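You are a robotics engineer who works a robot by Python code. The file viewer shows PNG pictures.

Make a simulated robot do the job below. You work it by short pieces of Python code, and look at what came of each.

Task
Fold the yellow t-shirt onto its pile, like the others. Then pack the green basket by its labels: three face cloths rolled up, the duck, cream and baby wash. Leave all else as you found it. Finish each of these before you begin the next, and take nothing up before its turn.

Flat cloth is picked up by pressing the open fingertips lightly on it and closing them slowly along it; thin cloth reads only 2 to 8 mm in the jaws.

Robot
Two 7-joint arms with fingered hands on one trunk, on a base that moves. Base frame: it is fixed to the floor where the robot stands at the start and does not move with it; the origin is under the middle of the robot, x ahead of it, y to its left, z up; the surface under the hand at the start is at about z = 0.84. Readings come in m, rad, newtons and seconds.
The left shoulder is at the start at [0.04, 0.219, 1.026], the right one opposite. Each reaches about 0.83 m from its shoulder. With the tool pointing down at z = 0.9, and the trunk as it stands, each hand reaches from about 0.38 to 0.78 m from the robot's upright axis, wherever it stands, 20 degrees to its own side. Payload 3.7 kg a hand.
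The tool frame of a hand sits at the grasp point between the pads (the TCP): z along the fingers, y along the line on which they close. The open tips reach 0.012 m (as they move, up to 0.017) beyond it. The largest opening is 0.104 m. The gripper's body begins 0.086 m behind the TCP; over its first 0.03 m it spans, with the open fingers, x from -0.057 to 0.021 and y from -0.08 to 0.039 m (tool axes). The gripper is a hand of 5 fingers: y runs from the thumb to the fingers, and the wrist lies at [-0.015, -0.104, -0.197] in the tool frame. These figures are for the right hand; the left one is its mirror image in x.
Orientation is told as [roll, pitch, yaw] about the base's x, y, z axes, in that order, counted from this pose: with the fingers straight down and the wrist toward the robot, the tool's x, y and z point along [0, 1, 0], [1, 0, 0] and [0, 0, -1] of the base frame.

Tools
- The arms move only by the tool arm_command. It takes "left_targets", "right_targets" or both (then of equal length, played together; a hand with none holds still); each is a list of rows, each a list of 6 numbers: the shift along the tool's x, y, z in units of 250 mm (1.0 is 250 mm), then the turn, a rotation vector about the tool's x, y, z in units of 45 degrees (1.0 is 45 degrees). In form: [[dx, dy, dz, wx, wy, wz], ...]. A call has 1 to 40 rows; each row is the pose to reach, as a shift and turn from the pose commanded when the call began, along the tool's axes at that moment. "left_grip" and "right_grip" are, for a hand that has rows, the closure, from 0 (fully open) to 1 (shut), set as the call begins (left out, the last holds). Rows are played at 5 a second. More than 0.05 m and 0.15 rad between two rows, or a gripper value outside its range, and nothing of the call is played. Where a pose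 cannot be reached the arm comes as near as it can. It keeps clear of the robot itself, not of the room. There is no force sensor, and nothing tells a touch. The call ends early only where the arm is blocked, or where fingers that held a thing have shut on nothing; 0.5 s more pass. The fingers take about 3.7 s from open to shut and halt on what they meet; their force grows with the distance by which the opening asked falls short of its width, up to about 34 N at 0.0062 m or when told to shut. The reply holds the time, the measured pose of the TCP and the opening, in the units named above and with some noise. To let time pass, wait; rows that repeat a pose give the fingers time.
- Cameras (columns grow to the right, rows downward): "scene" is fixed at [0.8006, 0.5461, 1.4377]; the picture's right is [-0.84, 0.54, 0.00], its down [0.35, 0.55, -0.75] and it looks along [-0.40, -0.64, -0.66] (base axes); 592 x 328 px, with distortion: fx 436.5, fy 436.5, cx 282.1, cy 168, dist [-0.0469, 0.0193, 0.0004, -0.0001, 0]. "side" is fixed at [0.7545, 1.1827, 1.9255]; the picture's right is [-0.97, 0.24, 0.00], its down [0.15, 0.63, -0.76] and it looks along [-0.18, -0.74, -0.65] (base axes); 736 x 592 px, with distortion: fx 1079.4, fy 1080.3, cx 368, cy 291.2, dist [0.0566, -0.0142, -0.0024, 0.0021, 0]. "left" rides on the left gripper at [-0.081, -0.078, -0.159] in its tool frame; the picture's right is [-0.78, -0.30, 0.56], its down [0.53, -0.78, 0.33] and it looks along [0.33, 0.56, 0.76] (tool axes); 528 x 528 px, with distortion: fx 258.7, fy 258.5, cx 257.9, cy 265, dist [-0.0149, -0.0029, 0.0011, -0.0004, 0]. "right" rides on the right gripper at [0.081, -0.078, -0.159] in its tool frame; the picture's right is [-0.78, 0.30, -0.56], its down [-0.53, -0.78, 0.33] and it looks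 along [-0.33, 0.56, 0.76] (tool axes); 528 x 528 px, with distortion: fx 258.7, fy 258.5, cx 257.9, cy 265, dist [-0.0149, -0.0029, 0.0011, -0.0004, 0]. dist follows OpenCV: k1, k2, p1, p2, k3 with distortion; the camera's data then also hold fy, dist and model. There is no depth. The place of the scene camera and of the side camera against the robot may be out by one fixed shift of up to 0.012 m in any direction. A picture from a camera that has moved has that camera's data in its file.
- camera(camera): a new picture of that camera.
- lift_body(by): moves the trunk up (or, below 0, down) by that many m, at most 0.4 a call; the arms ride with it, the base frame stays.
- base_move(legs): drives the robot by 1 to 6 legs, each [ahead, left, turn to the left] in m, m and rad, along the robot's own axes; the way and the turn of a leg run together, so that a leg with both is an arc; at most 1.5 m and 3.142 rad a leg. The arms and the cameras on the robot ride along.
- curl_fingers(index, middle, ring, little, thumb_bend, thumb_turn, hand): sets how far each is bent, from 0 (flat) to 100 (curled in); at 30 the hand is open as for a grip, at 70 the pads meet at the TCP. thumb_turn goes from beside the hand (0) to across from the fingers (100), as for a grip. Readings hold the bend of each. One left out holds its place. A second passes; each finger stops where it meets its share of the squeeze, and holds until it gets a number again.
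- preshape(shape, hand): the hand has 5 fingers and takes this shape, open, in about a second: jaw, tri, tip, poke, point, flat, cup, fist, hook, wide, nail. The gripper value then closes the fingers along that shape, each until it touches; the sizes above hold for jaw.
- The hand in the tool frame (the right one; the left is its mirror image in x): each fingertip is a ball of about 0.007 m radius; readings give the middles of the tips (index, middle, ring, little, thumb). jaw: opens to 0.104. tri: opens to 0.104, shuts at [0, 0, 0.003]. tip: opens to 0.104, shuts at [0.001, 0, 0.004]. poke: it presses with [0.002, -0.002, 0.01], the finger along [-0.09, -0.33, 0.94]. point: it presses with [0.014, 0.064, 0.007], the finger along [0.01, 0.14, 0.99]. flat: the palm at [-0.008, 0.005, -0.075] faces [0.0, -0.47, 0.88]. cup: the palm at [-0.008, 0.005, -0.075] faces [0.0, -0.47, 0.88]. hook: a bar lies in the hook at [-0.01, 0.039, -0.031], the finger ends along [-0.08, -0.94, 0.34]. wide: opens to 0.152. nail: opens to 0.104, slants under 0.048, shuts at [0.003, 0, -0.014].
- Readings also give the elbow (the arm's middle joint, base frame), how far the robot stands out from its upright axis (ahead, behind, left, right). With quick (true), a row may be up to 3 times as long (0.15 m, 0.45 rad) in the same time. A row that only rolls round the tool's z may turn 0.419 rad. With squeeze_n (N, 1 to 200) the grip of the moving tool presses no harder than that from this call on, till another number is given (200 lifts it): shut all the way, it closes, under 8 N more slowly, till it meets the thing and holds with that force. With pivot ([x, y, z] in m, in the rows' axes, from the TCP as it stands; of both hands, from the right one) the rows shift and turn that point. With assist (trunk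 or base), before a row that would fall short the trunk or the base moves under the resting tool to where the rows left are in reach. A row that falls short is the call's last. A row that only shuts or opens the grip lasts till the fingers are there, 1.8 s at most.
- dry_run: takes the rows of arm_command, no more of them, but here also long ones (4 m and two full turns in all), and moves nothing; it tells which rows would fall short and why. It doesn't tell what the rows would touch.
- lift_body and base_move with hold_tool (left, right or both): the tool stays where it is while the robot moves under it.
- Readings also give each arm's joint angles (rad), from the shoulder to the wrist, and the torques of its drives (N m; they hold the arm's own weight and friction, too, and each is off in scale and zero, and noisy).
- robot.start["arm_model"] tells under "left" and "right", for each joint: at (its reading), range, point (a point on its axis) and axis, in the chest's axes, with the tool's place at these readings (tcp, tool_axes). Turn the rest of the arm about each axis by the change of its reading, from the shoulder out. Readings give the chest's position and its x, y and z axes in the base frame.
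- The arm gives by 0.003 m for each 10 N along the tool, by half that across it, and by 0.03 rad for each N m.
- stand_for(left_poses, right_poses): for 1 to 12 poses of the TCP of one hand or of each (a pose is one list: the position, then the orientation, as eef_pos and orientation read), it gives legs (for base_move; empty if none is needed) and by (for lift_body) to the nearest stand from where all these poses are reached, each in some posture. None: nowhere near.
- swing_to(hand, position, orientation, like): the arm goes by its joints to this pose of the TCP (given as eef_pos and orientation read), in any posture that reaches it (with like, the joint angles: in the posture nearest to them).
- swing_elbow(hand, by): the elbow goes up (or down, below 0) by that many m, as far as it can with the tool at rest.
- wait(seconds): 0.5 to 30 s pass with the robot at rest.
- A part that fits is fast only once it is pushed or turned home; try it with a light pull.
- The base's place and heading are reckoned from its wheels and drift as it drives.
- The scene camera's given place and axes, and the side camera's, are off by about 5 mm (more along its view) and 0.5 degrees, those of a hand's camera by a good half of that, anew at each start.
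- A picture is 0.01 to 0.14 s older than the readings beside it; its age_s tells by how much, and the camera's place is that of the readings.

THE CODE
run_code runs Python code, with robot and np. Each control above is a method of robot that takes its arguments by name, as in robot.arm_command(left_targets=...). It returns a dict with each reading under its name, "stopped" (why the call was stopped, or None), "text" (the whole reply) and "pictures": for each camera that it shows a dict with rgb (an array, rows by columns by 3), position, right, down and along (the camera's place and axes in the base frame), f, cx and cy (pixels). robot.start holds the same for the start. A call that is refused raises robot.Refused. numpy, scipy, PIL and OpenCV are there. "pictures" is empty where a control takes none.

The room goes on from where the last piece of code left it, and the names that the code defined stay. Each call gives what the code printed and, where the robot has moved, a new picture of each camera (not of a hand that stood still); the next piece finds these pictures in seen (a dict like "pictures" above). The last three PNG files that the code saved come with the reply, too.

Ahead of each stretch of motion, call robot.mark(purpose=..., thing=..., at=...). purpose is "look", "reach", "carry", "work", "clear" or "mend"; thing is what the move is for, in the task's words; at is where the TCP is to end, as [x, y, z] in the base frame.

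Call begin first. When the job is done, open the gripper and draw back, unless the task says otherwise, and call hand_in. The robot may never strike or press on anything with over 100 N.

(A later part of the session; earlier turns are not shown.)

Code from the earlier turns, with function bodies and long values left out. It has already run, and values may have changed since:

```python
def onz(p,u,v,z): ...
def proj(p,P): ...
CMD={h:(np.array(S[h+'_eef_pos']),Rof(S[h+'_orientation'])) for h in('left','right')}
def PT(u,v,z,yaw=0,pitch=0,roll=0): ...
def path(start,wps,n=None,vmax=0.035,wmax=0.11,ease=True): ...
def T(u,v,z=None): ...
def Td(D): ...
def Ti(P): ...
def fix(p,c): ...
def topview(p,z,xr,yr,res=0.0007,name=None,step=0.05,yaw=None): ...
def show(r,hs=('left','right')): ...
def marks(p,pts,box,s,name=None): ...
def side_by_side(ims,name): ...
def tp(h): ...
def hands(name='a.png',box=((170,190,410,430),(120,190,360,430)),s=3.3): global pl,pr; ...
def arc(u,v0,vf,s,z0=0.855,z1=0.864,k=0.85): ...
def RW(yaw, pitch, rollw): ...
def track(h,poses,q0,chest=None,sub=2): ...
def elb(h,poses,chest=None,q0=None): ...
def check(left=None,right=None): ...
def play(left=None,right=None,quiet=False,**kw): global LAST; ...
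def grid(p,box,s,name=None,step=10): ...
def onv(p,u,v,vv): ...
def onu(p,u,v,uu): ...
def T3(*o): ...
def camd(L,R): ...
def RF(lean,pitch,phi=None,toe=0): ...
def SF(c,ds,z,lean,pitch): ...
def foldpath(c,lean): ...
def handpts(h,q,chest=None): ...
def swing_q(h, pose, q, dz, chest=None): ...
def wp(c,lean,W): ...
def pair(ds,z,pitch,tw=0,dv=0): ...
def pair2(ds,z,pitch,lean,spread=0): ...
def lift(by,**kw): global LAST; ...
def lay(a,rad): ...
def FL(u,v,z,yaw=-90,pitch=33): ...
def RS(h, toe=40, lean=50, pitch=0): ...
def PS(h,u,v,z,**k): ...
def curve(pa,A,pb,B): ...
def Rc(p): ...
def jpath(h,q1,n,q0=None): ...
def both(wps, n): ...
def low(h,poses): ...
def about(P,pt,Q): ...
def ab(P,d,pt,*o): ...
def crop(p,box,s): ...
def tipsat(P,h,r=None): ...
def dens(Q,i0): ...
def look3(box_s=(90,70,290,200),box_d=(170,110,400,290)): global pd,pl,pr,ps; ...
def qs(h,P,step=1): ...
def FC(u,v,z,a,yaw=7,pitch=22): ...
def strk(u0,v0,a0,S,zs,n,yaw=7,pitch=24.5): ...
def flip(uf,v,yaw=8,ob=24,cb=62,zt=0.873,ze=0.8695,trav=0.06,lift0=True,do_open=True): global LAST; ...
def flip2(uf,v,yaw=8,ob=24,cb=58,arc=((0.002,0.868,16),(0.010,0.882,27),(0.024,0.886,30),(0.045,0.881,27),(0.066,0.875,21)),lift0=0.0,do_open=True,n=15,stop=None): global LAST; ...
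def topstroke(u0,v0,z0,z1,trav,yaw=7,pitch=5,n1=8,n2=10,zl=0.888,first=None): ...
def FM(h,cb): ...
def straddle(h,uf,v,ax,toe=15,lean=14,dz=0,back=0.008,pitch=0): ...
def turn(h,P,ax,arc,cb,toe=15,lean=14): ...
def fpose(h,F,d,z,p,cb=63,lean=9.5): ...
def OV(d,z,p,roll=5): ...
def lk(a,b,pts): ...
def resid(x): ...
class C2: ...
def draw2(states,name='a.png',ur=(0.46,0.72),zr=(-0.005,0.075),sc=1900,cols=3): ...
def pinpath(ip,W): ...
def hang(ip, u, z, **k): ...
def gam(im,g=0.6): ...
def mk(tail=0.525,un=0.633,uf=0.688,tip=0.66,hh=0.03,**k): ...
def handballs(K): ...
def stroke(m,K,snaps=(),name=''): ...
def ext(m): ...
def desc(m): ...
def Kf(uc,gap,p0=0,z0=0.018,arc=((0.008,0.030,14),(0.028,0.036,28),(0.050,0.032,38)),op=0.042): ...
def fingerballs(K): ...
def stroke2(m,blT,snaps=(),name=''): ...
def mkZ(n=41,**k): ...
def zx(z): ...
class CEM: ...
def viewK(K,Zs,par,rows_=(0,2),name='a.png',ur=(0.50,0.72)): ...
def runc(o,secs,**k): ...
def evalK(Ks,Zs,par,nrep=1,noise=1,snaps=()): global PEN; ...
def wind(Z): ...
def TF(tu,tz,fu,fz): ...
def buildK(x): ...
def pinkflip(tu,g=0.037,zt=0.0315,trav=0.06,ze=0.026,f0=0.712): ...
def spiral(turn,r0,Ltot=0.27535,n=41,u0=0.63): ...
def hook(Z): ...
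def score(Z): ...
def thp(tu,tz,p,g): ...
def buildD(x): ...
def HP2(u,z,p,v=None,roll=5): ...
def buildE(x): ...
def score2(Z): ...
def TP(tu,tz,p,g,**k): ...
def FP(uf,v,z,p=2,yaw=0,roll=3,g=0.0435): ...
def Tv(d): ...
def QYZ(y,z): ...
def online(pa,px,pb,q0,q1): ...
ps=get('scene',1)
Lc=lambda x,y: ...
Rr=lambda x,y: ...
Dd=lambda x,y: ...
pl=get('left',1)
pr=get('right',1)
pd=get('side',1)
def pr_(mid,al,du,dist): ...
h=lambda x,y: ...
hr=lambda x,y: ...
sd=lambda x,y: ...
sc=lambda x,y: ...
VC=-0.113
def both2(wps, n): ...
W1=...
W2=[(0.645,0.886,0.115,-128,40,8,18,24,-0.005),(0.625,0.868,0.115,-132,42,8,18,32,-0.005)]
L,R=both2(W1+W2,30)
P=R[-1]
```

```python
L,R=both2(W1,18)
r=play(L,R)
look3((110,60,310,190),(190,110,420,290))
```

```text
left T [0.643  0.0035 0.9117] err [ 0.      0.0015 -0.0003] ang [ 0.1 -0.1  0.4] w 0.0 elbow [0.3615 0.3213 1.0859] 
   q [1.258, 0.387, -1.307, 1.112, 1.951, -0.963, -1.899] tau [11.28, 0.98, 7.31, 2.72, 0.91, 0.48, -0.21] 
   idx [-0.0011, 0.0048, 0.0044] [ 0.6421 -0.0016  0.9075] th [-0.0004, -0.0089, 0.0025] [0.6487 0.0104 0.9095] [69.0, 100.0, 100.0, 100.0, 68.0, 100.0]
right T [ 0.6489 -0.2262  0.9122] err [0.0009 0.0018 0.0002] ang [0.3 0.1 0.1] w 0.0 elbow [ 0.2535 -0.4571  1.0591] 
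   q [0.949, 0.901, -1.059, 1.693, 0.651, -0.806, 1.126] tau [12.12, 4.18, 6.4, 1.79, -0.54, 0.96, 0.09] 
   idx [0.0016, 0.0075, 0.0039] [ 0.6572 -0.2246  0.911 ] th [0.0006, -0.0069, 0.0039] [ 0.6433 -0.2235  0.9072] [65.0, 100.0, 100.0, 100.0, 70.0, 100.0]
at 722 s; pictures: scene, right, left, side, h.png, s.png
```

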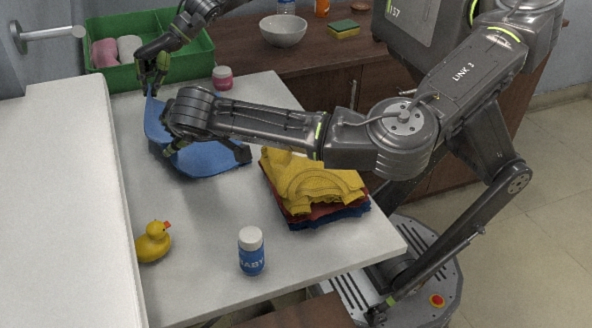

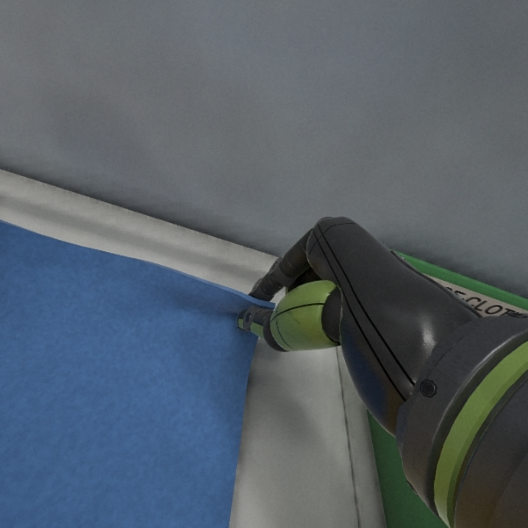

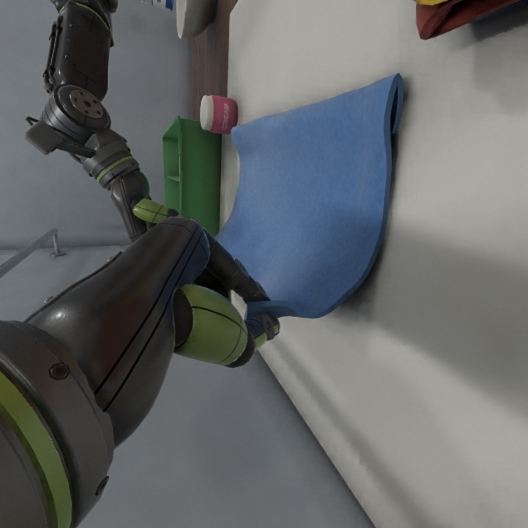

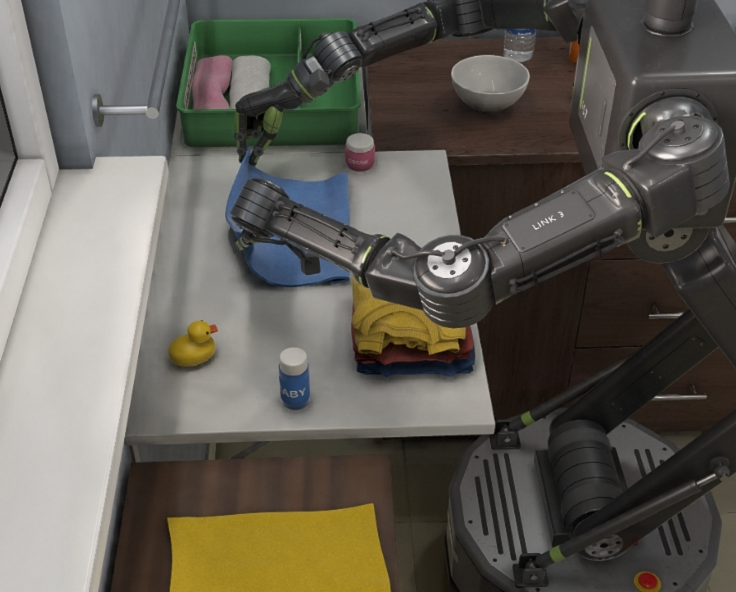

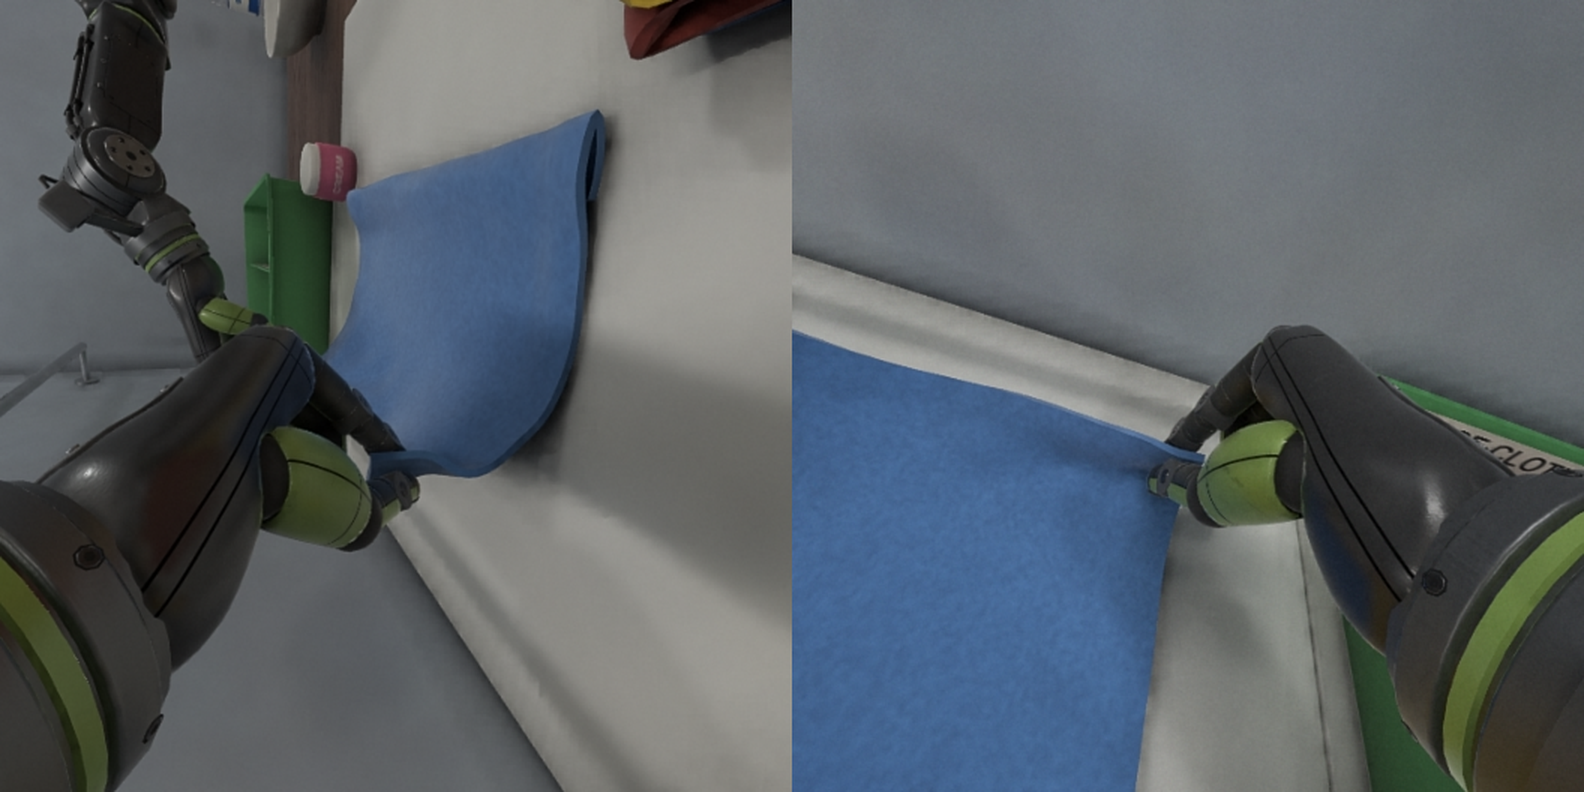

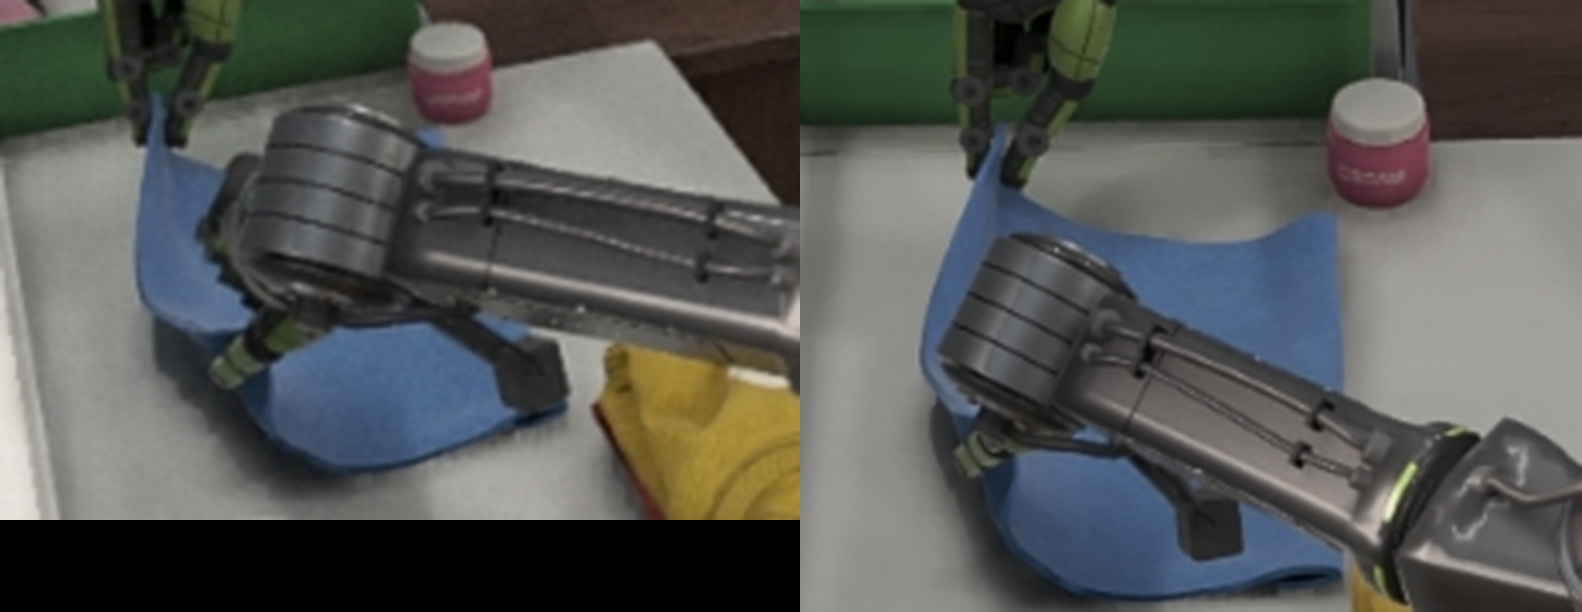

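```python
robot.mark(purpose='mend',thing='blue face cloth',at=list(T(0.64,-0.113,0.912)))
Wa=[(0.60,0.985,0.115,-114,35,8,18,6,-0.004),(0.54,1.05,0.115,-108,33,9,18,0,-0.004),(0.487,1.095,0.115,-104,31,10,18,0,-0.004)]
La,Ra=both2(Wa,13)
print(check(La,Ra))
r=play(La,Ra)
look3((110,0,330,180),(220,0,440,280))
```

```text
left elbow lowest [0.3633 0.326  1.0927] last [0.3337 0.3984 1.213 ] v range 0.326 0.3984 wrist last [0.4223 0.1248 1.2717] maxerr 0.0000 q [ 1.71  0.67 -1.4   1.97  1.67 -0.95 -0.65]
right elbow lowest [ 0.2545 -0.4632  1.0646] last [ 0.2245 -0.5032  1.1494] v range -0.5032 -0.4632 wrist last [ 0.371  -0.2838  1.2779] maxerr 0.0000 q [ 1.33  1.14 -0.88  2.18  1.26 -1.5   1.24]
every row is in reach
True
left T [0.4823 0.0032 1.0954] err [-0.0007  0.0012  0.0004] ang [-0.  -0.1 -0.2] w 0.0 elbow [0.3292 0.4018 1.221 ] 
   q [1.742, 0.675, -1.436, 1.972, 1.693, -0.923, -0.658] tau [8.28, -0.24, 8.16, -1.62, 0.1, 0.72, -0.28] 
   idx [-0.0011, 0.0048, 0.0044] [ 0.4824 -0.0018  1.0911] th [-0.0004, -0.0089, 0.0025] [0.4854 0.0116 1.0931] [69.0, 100.0, 100.0, 100.0, 68.0, 100.0]
right T [ 0.4872 -0.2268  1.0955] err [0.0002 0.0012 0.0005] ang [ 0.2 -0.2  0.1] w 0.0 elbow [ 0.2205 -0.5014  1.152 ] 
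   q [1.337, 1.143, -0.89, 2.182, 1.262, -1.492, 1.236] tau [9.43, 2.53, 5.2, -1.41, -0.47, 0.75, 0.0] 
   idx [0.0016, 0.0075, 0.0039] [ 0.4951 -0.2254  1.0923] th [0.0006, -0.0069, 0.0039] [ 0.4807 -0.2238  1.092 ] [65.0, 100.0, 100.0, 100.0, 70.0, 100.0]
at 729 s; pictures: scene, right, left, side, h.png, s.png
```

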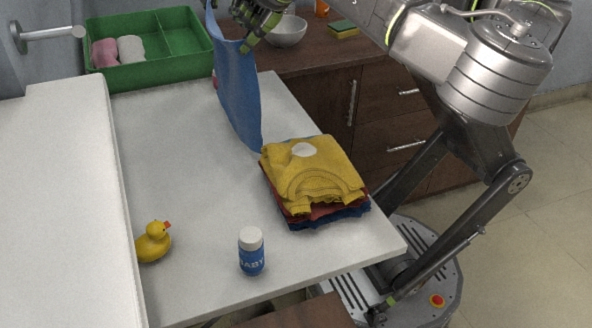

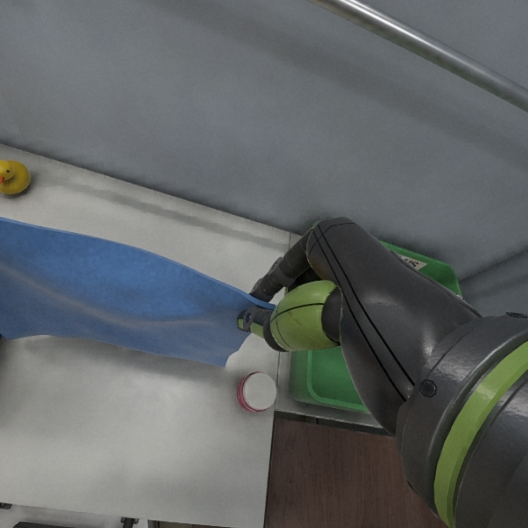

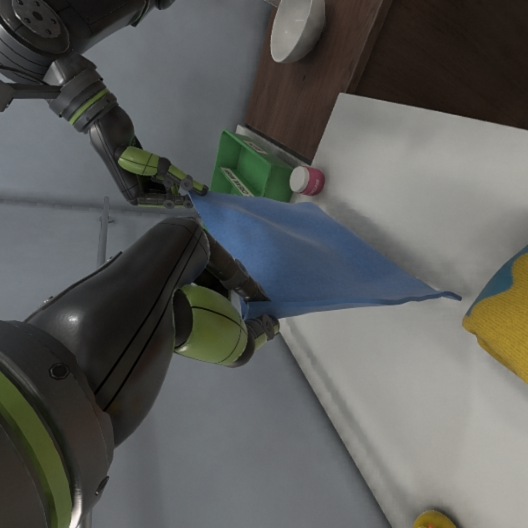

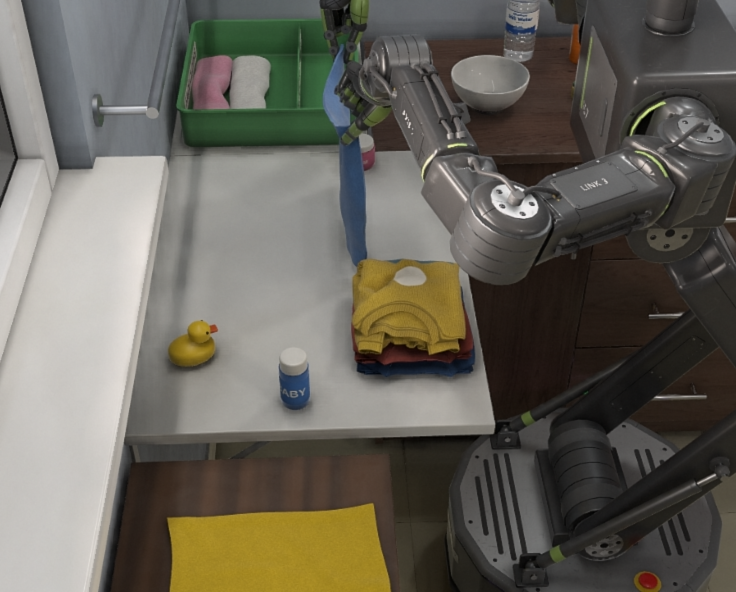

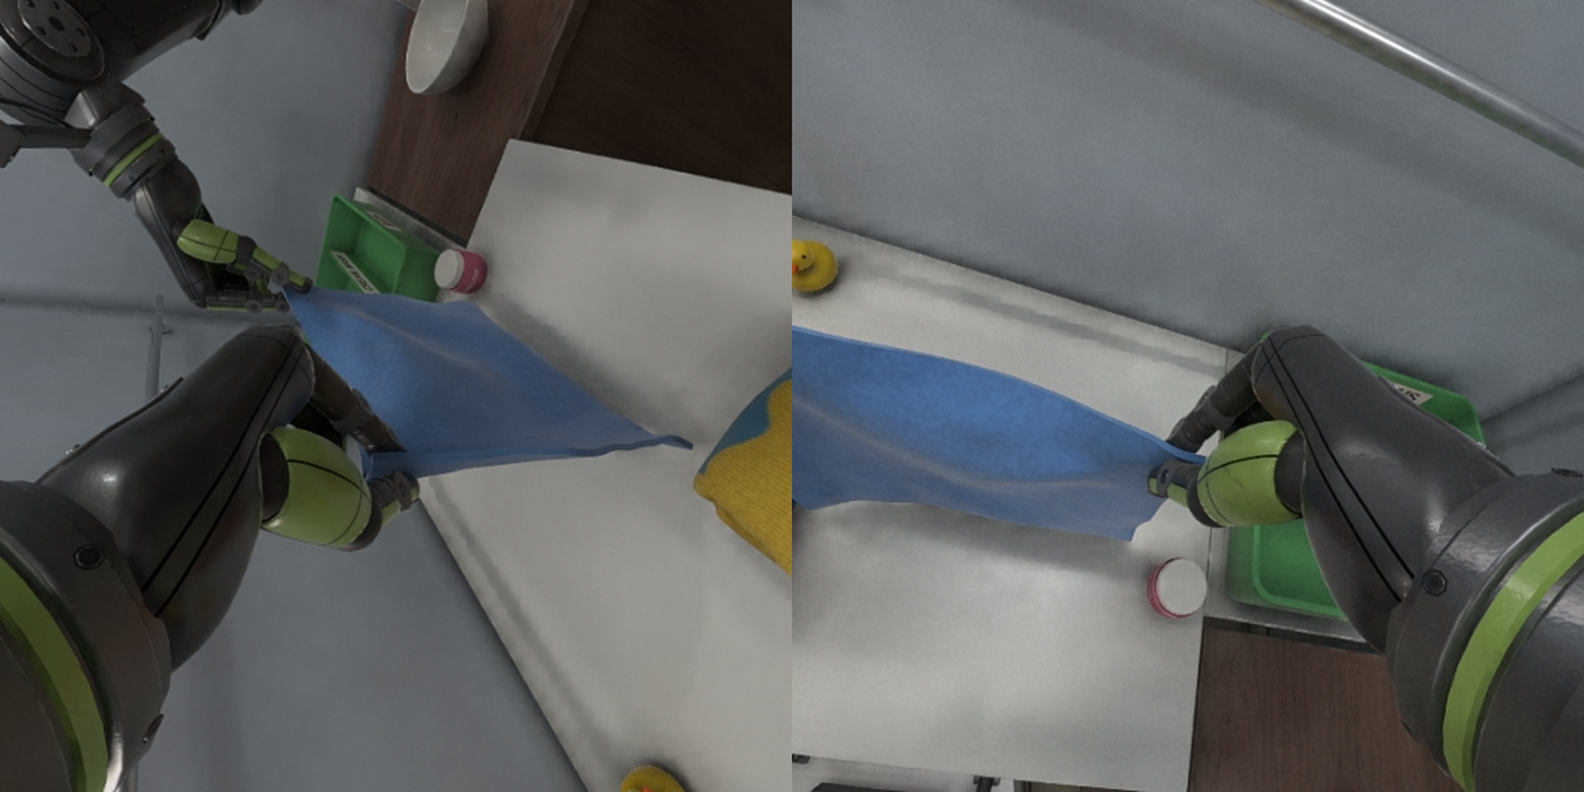

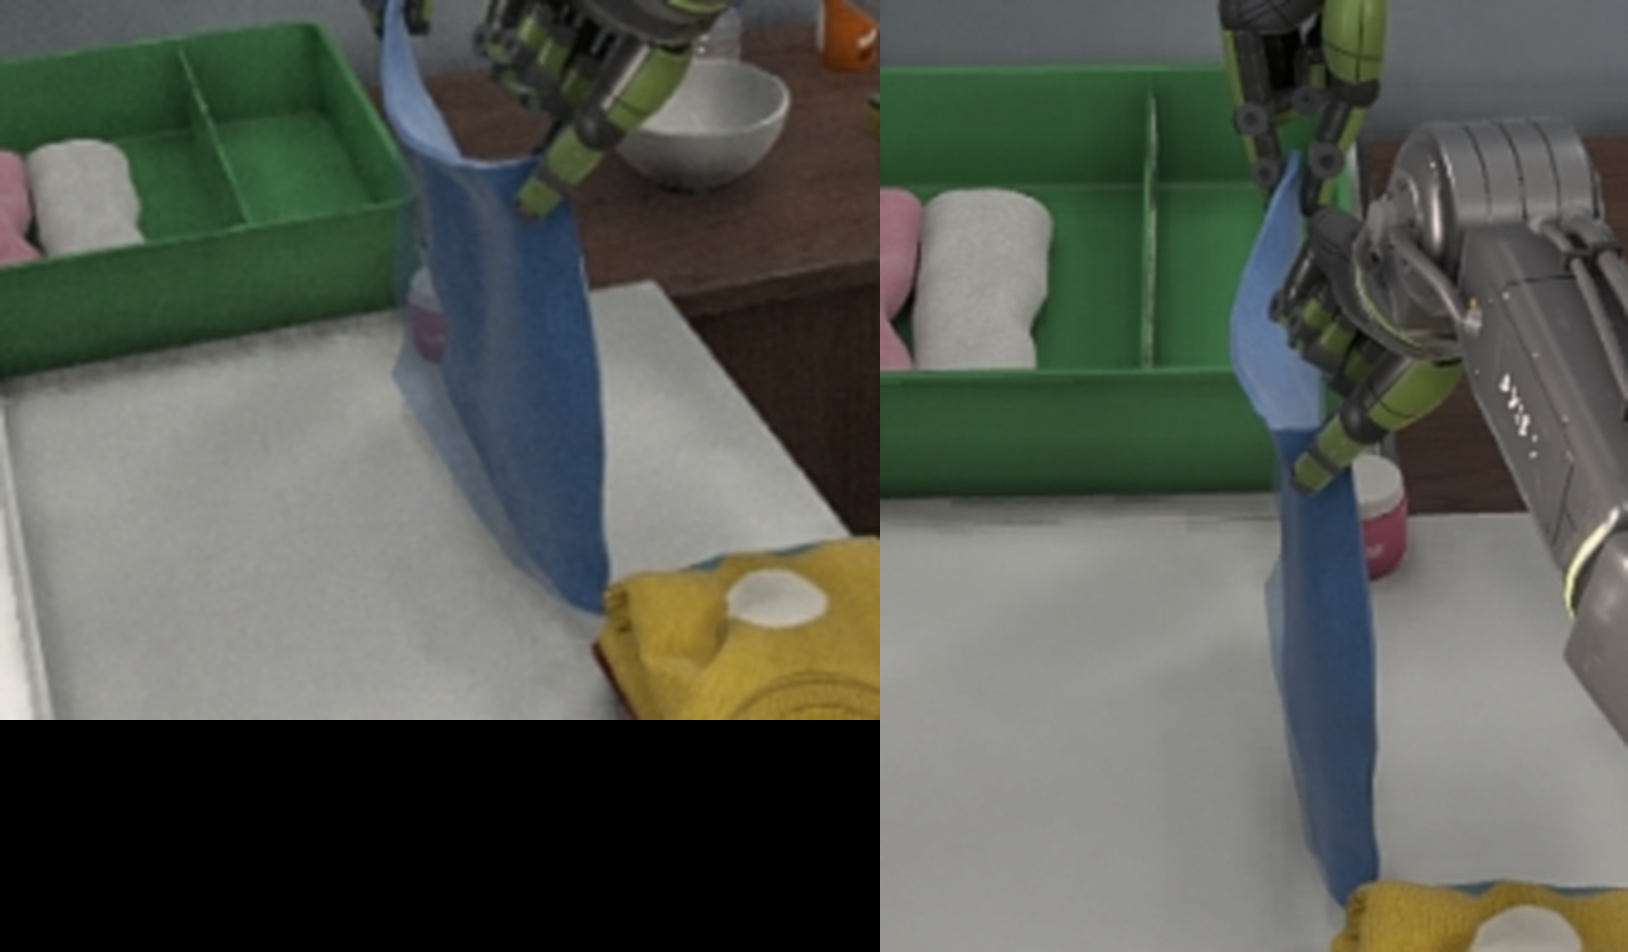

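```python
robot.mark(purpose='work',thing='blue face cloth',at=list(T(0.66,-0.113,0.912)))
W1=[(0.494,1.076,0.115,-104,31,10,18,0,-0.004),(0.527,1.056,0.115,-107,32,9,18,0,-0.004),(0.572,1.018,0.115,-111,34,8,18,2,-0.004),(0.622,0.966,0.116,-116,36,8,18,7,-0.005),(0.66,0.915,0.117,-121,38,8,18,14,-0.005)]
L,R=both2(W1,17)
if check(L,R):
    r=play(L,R)
    look3((110,60,310,190),(190,110,420,290))
```

```text
left elbow lowest [0.368 0.308 1.093] last [0.368 0.308 1.093] v range 0.308 0.3991 wrist last [0.615  0.15   1.0795] maxerr 0.0000 q [ 1.28  0.35 -1.33  1.02  2.   -0.97 -1.95]
right elbow lowest [ 0.2617 -0.4535  1.0592] last [ 0.2617 -0.4535  1.0592] v range -0.5038 -0.4535 wrist last [ 0.5052 -0.2899  1.0649] maxerr 0.0000 q [ 0.98  0.87 -1.07  1.63  0.68 -0.79  1.09]
every row is in reach
left T [0.6543 0.0053 0.9154] err [-0.0007  0.0013  0.0004] ang [ 0.1 -0.  -0. ] w 0.0 elbow [0.3663 0.3133 1.0901] 
   q [1.278, 0.363, -1.306, 1.049, 1.969, -0.981, -1.922] tau [11.83, 0.84, 6.9, 2.51, 0.94, 0.47, -0.22] 
   idx [-0.0011, 0.0048, 0.0044] [6.534e-01 2.000e-04 9.113e-01] th [-0.0004, -0.0089, 0.0025] [0.6599 0.0123 0.9132] [69.0, 100.0, 100.0, 100.0, 68.0, 100.0]
right T [ 0.6605 -0.2293  0.9155] err [0.0005 0.0007 0.0005] ang [-0.2  0.1 -0.1] w 0.0 elbow [ 0.2598 -0.4527  1.06  ] 
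   q [0.976, 0.88, -1.063, 1.642, 0.677, -0.805, 1.089] tau [13.21, 4.11, 6.14, 2.26, -0.47, 0.75, 0.09] 
   idx [0.0016, 0.0075, 0.0039] [ 0.6688 -0.2277  0.9142] th [0.0006, -0.0069, 0.0039] [ 0.6549 -0.2266  0.9105] [65.0, 100.0, 100.0, 100.0, 70.0, 100.0]
at 734 s; pictures: scene, right, left, side, h.png, s.png
```

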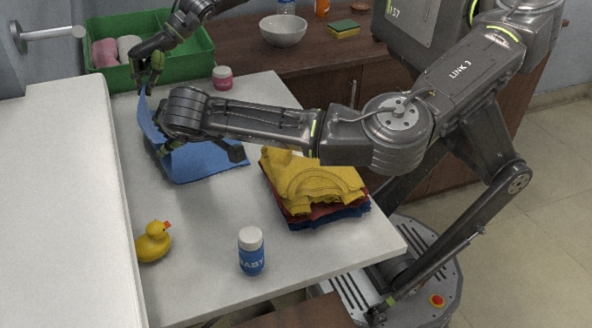

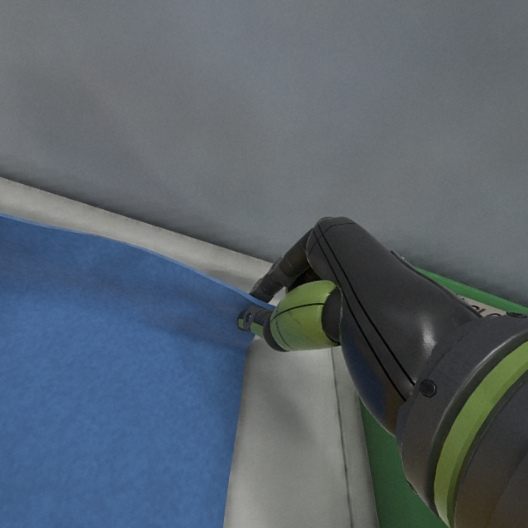

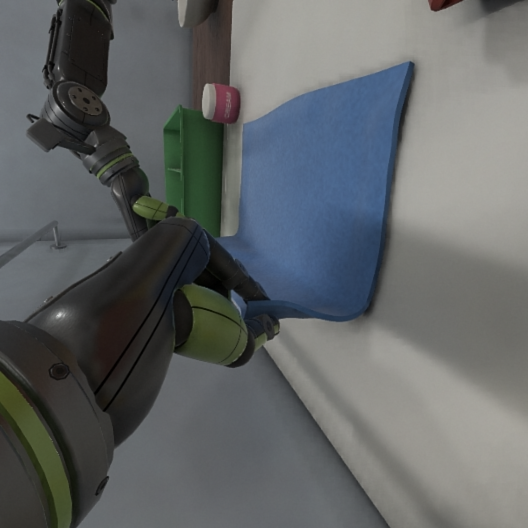

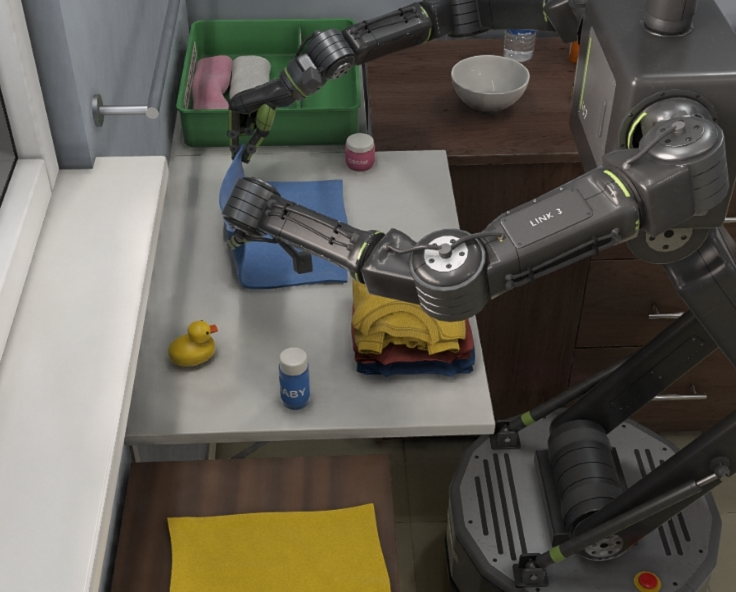

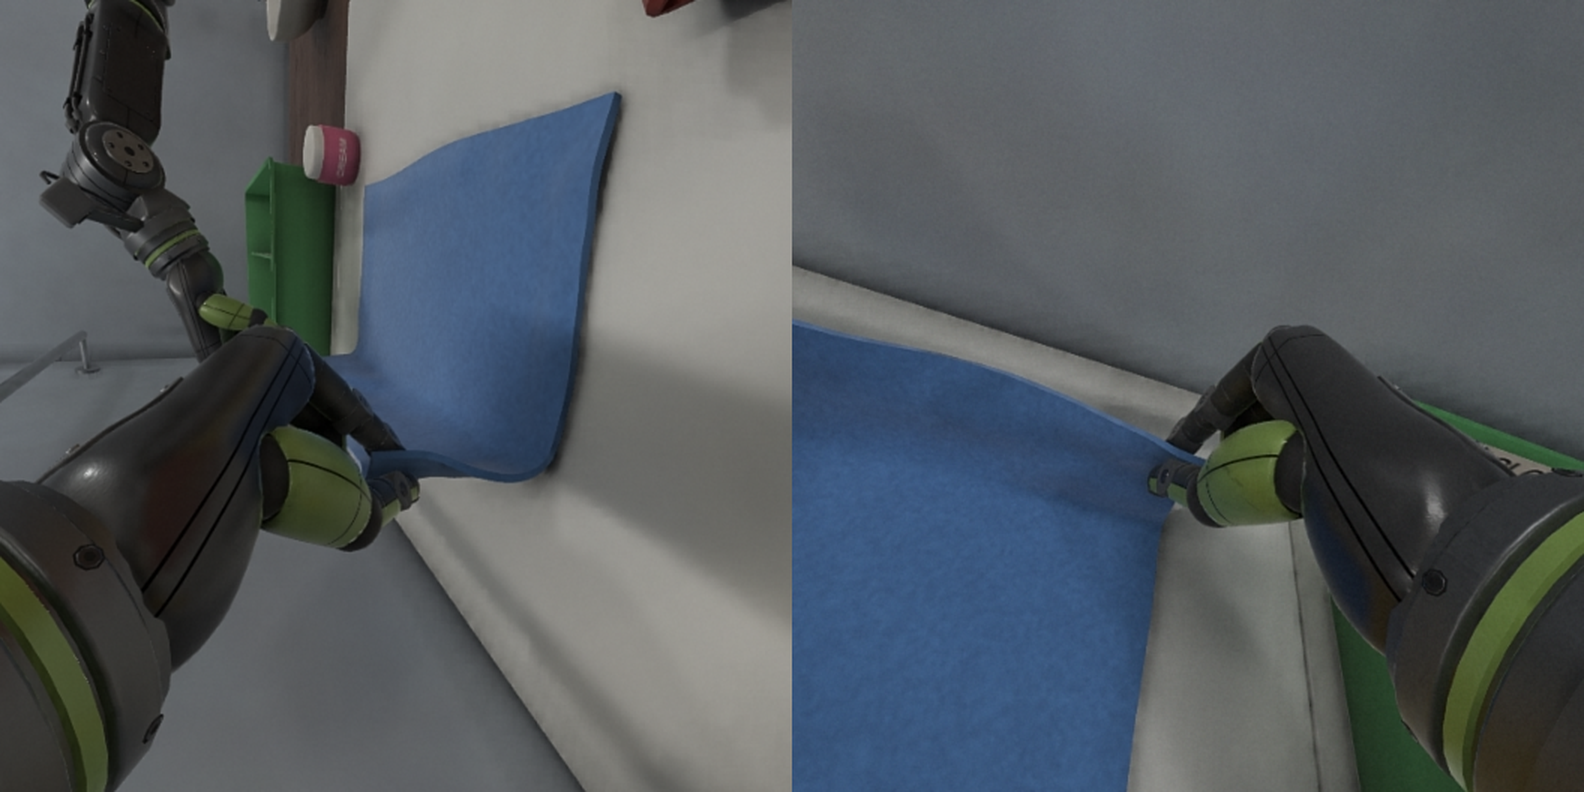

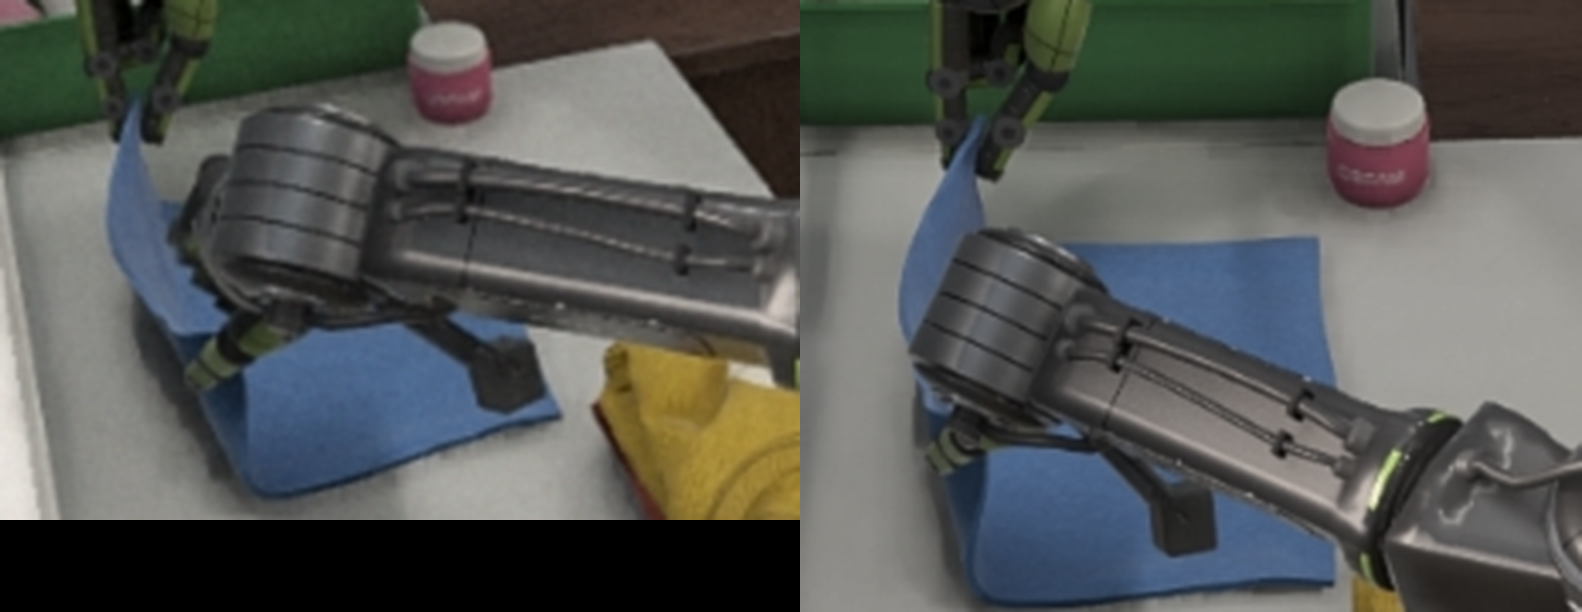

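```python
sd=lambda x,y:(190+(x-800)/3.4,110+y/3.4); sc=lambda x,y:(110+x/4,60+y/4)
print('near-left',T3((pl,*h(617,93)),(pd,*sd(1333,580)),(ps,*sc(560,414))), Ti(onz(pd,*sd(1333,580),0.8435)))
print('near-right',T3((pl,*h(365,186)),(pd,*sd(1318,237))),Ti(onz(pd,*sd(1318,237),0.8435)))
print('left bend',T3((pl,*h(545,470)),(pd,*sd(980,598))),Ti(onz(pd,*sd(1010,602),0.8435)))
print('right bend',Ti(onz(pl,*h(358,345),0.845)),Ti(onz(pr,*hr(1160,545),0.845)))
print('top mid',online(pd,sd(899,290),pr,hr(800,322),hr(960,360)),online(ps,sc(108,230),pr,hr(960,360),hr(1100,410)))
```

```text
near-left (array([0.4905, 0.0248, 0.8425]), [0.0013, 0.0006, 0.001]) [0.491  0.0265 0.8435]
near-right (array([ 0.4931, -0.239 ,  0.8498]), [0.001, 0.001]) [ 0.4921 -0.2472  0.8435]
left bend (array([0.652 , 0.0314, 0.8427]), [0.0005, 0.0005]) [0.6379 0.0365 0.8435]
right bend [ 0.6524 -0.2508  0.845 ] [ 0.6519 -0.2454  0.845 ]
top mid [ 0.6919 -0.1153  0.9095] [ 0.6912 -0.1269  0.9085]
at 734 s; pictures: none, as the robot has not moved
```

```python
VC=-0.111
robot.mark(purpose='work',thing='blue face cloth',at=list(T(0.626,-0.111,0.868)))
W2=[(0.647,0.903,0.120,-125,39,8,18,20,-0.004),(0.635,0.886,0.1215,-129,41,8,18,25,-0.004),(0.626,0.869,0.122,-132,42,8,18,28,-0.004)]
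L,R=both2(W2,10)
if check(L,R):
    r=play(L,R)
    look3((110,60,310,190),(190,110,420,290))
```

```text
left elbow lowest [0.3523 0.3204 1.0555] last [0.3523 0.3204 1.0555] v range 0.3108 0.3207 wrist last [0.6022 0.1695 1.0255] maxerr 0.0000 q [ 1.15  0.39 -1.26  1.05  2.04 -1.05 -2.23]
right elbow lowest [ 0.2025 -0.4632  1.0069] last [ 0.2025 -0.4632  1.0069] v range -0.4654 -0.4562 wrist last [ 0.4395 -0.2929  0.977 ] maxerr 0.0000 q [ 0.59  0.91 -0.9   1.77  0.05 -0.59  1.44]
every row is in reach
left T [0.6212 0.0125 0.8694] err [-0.0008  0.0015  0.0004] ang [ 0.1  0.1 -0. ] w 0.0 elbow [0.3509 0.3245 1.057 ] 
   q [1.154, 0.4, -1.265, 1.061, 2.042, -1.044, -2.224] tau [11.13, 0.42, 6.92, 2.42, 1.22, 0.16, -0.18] 
   idx [-0.0009, 0.0059, 0.0062] [0.6199 0.0058 0.8642] th [-0.0004, -0.0089, 0.0025] [0.6282 0.0182 0.8673] [68.0, 100.0, 100.0, 100.0, 68.0, 100.0]
right T [ 0.6261 -0.2322  0.8692] err [0.0001 0.0008 0.0002] ang [-0.   0.1 -0. ] w 0.0 elbow [ 0.2014 -0.4624  1.011 ] 
   q [0.599, 0.922, -0.915, 1.775, 0.049, -0.586, 1.456] tau [11.06, 7.21, 5.26, 3.54, -0.45, 0.46, -0.01] 
   idx [0.0016, 0.0089, 0.0058] [ 0.6366 -0.2301  0.8691] th [0.0006, -0.0069, 0.0039] [ 0.6219 -0.2295  0.863 ] [65.0, 100.0, 100.0, 100.0, 70.0, 100.0]
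at 736 s; pictures: scene, right, left, side, h.png, s.png
```

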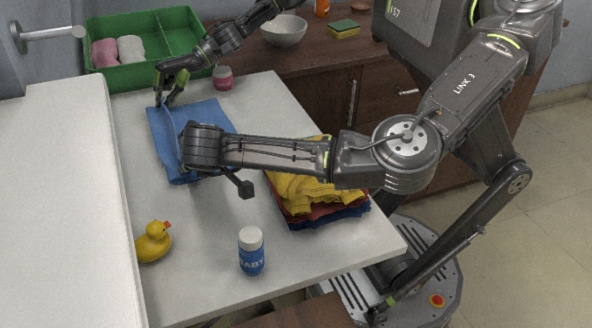

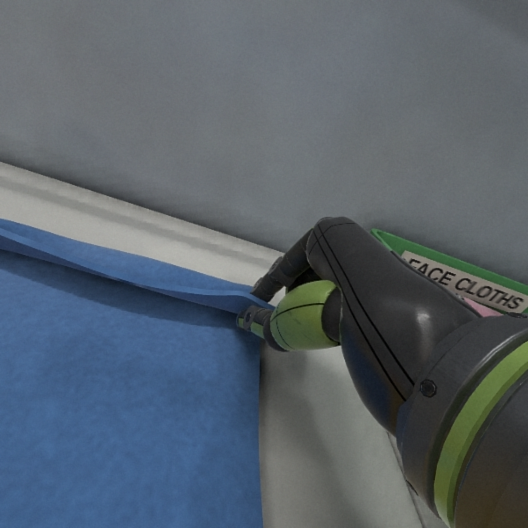

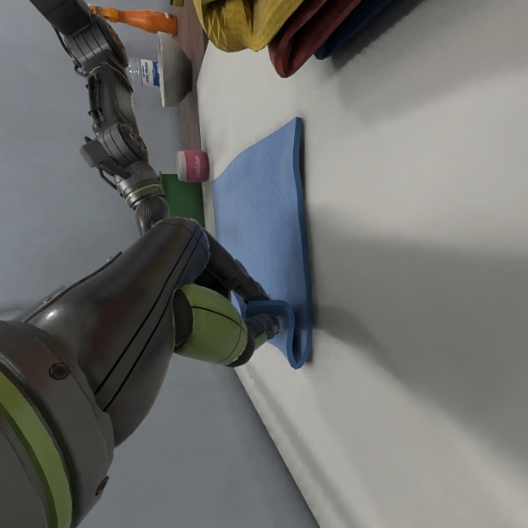

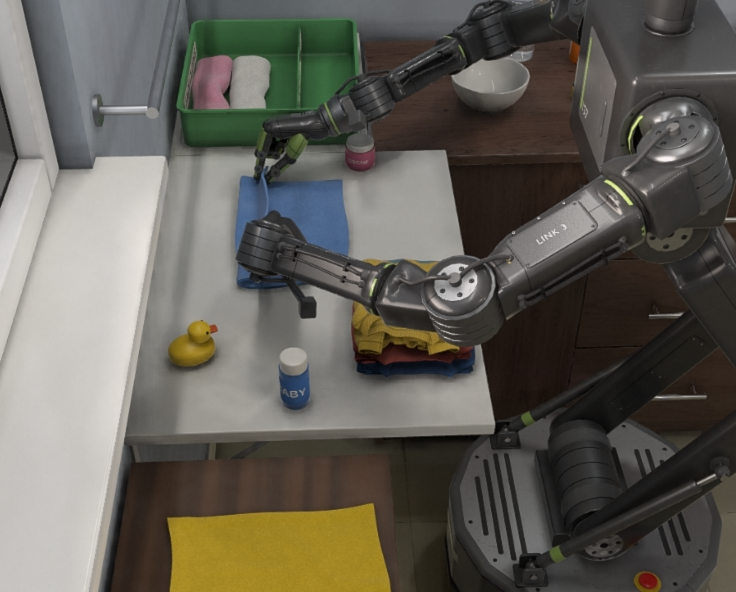

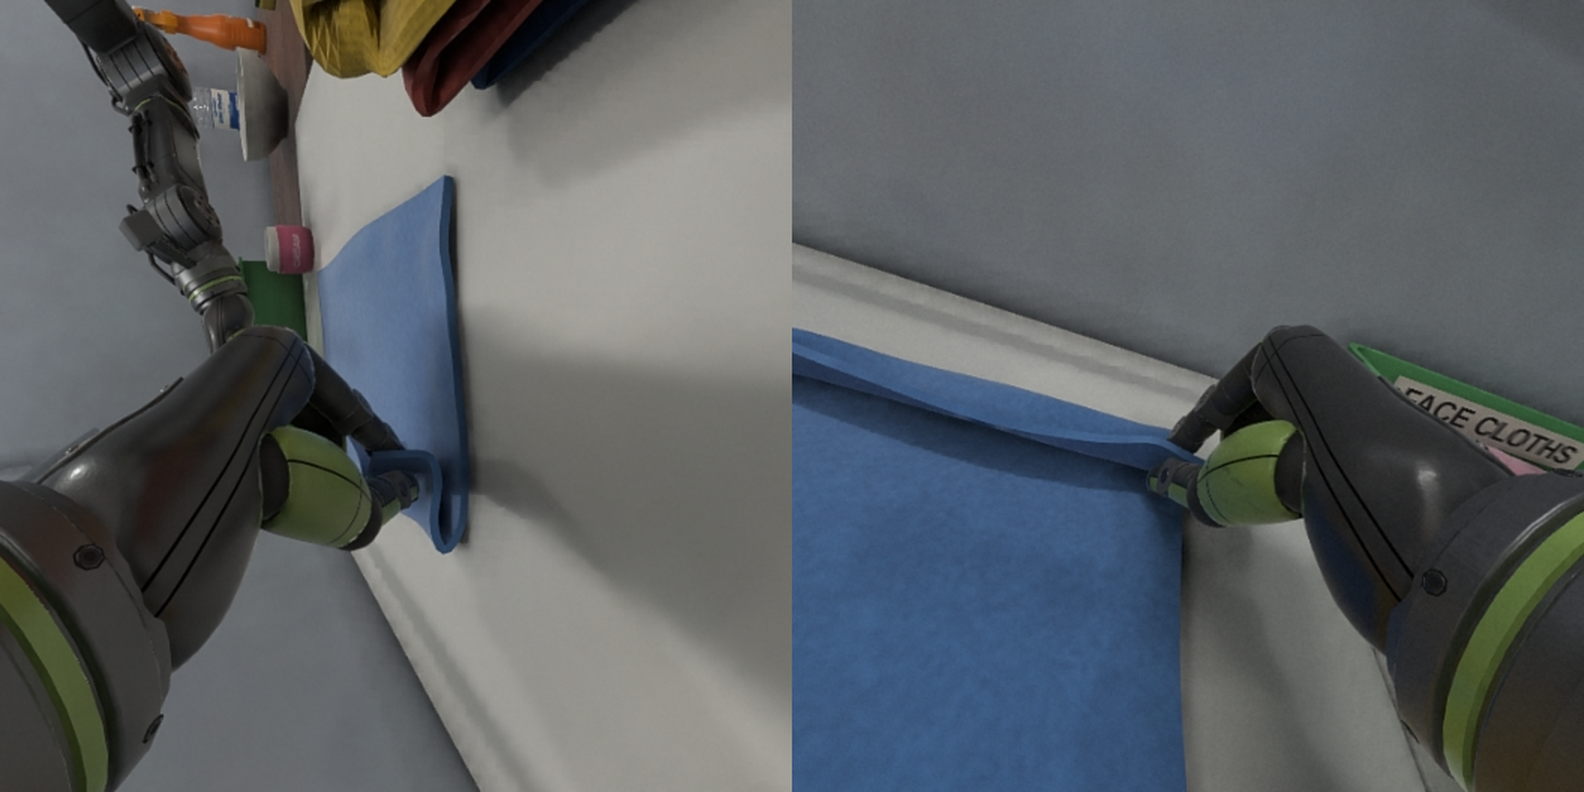

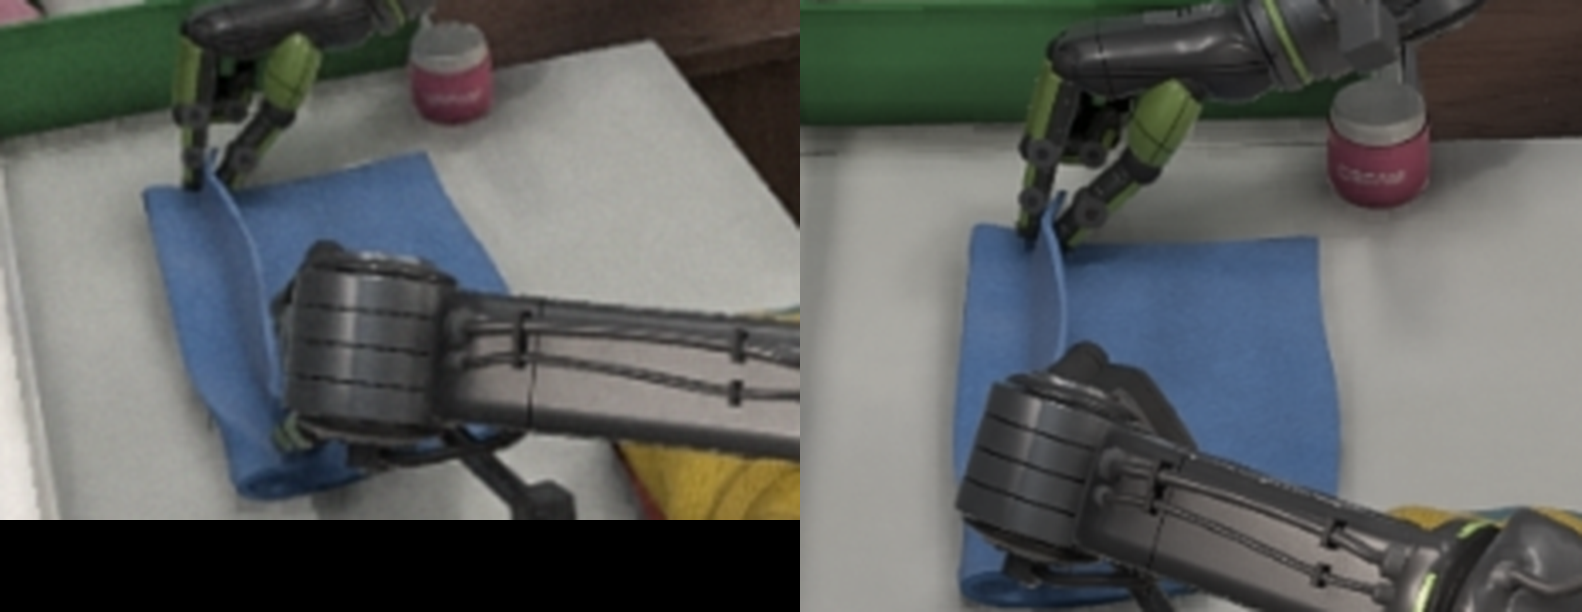

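```python
print('apex left',T3((pl,*h(447,552)),(pd,*sd(962,585)),(ps,*sc(238,490))))
print('apex mid',Ti(onz(pd,*sd(958,350),0.85)),'right',Ti(onz(pd,*sd(972,228),0.85)),Ti(onz(ps,*sc(144,190),0.85)))
print('edge mid',online(pd,sd(1064,310),pr,hr(900,390),hr(1020,435)),online(ps,sc(255,250),pr,hr(900,390),hr(1020,435)))
for q in [(372,457),(410,457),(432,465),(436,490),(436,520),(440,545),(450,548),(459,530),(460,480),(455,350),(447,180)]:
    print(q,onv(pl,*h(*q),0.028))
a=crop(pl,(230,270,340,390),8); a.save('a.png')
```

```text
apex left (array([0.6591, 0.0328, 0.8508]), [0.0014, 0.0002, 0.0016])
apex mid [ 0.6705 -0.1477  0.85  ] right [ 0.6688 -0.2523  0.85  ] [ 0.6664 -0.2534  0.85  ]
edge mid [ 0.6178 -0.1545  0.8678] [ 0.6167 -0.136   0.8709]
(372, 457) [0.6064 0.028  0.8853]
(410, 457) [0.6095 0.028  0.8675]
(432, 465) [0.6152 0.028  0.8566]
(436, 490) [0.6279 0.028  0.8548]
(436, 520) [0.6432 0.028  0.8552]
(440, 545) [0.6568 0.028  0.8534]
(450, 548) [0.6599 0.028  0.8479]
(459, 530) [0.6515 0.028  0.8427]
(460, 480) [0.6255 0.028  0.8418]
(455, 350) [0.5632 0.028  0.8436]
(447, 180) [0.4927 0.028  0.846 ]
at 736 s; pictures: a.png
```

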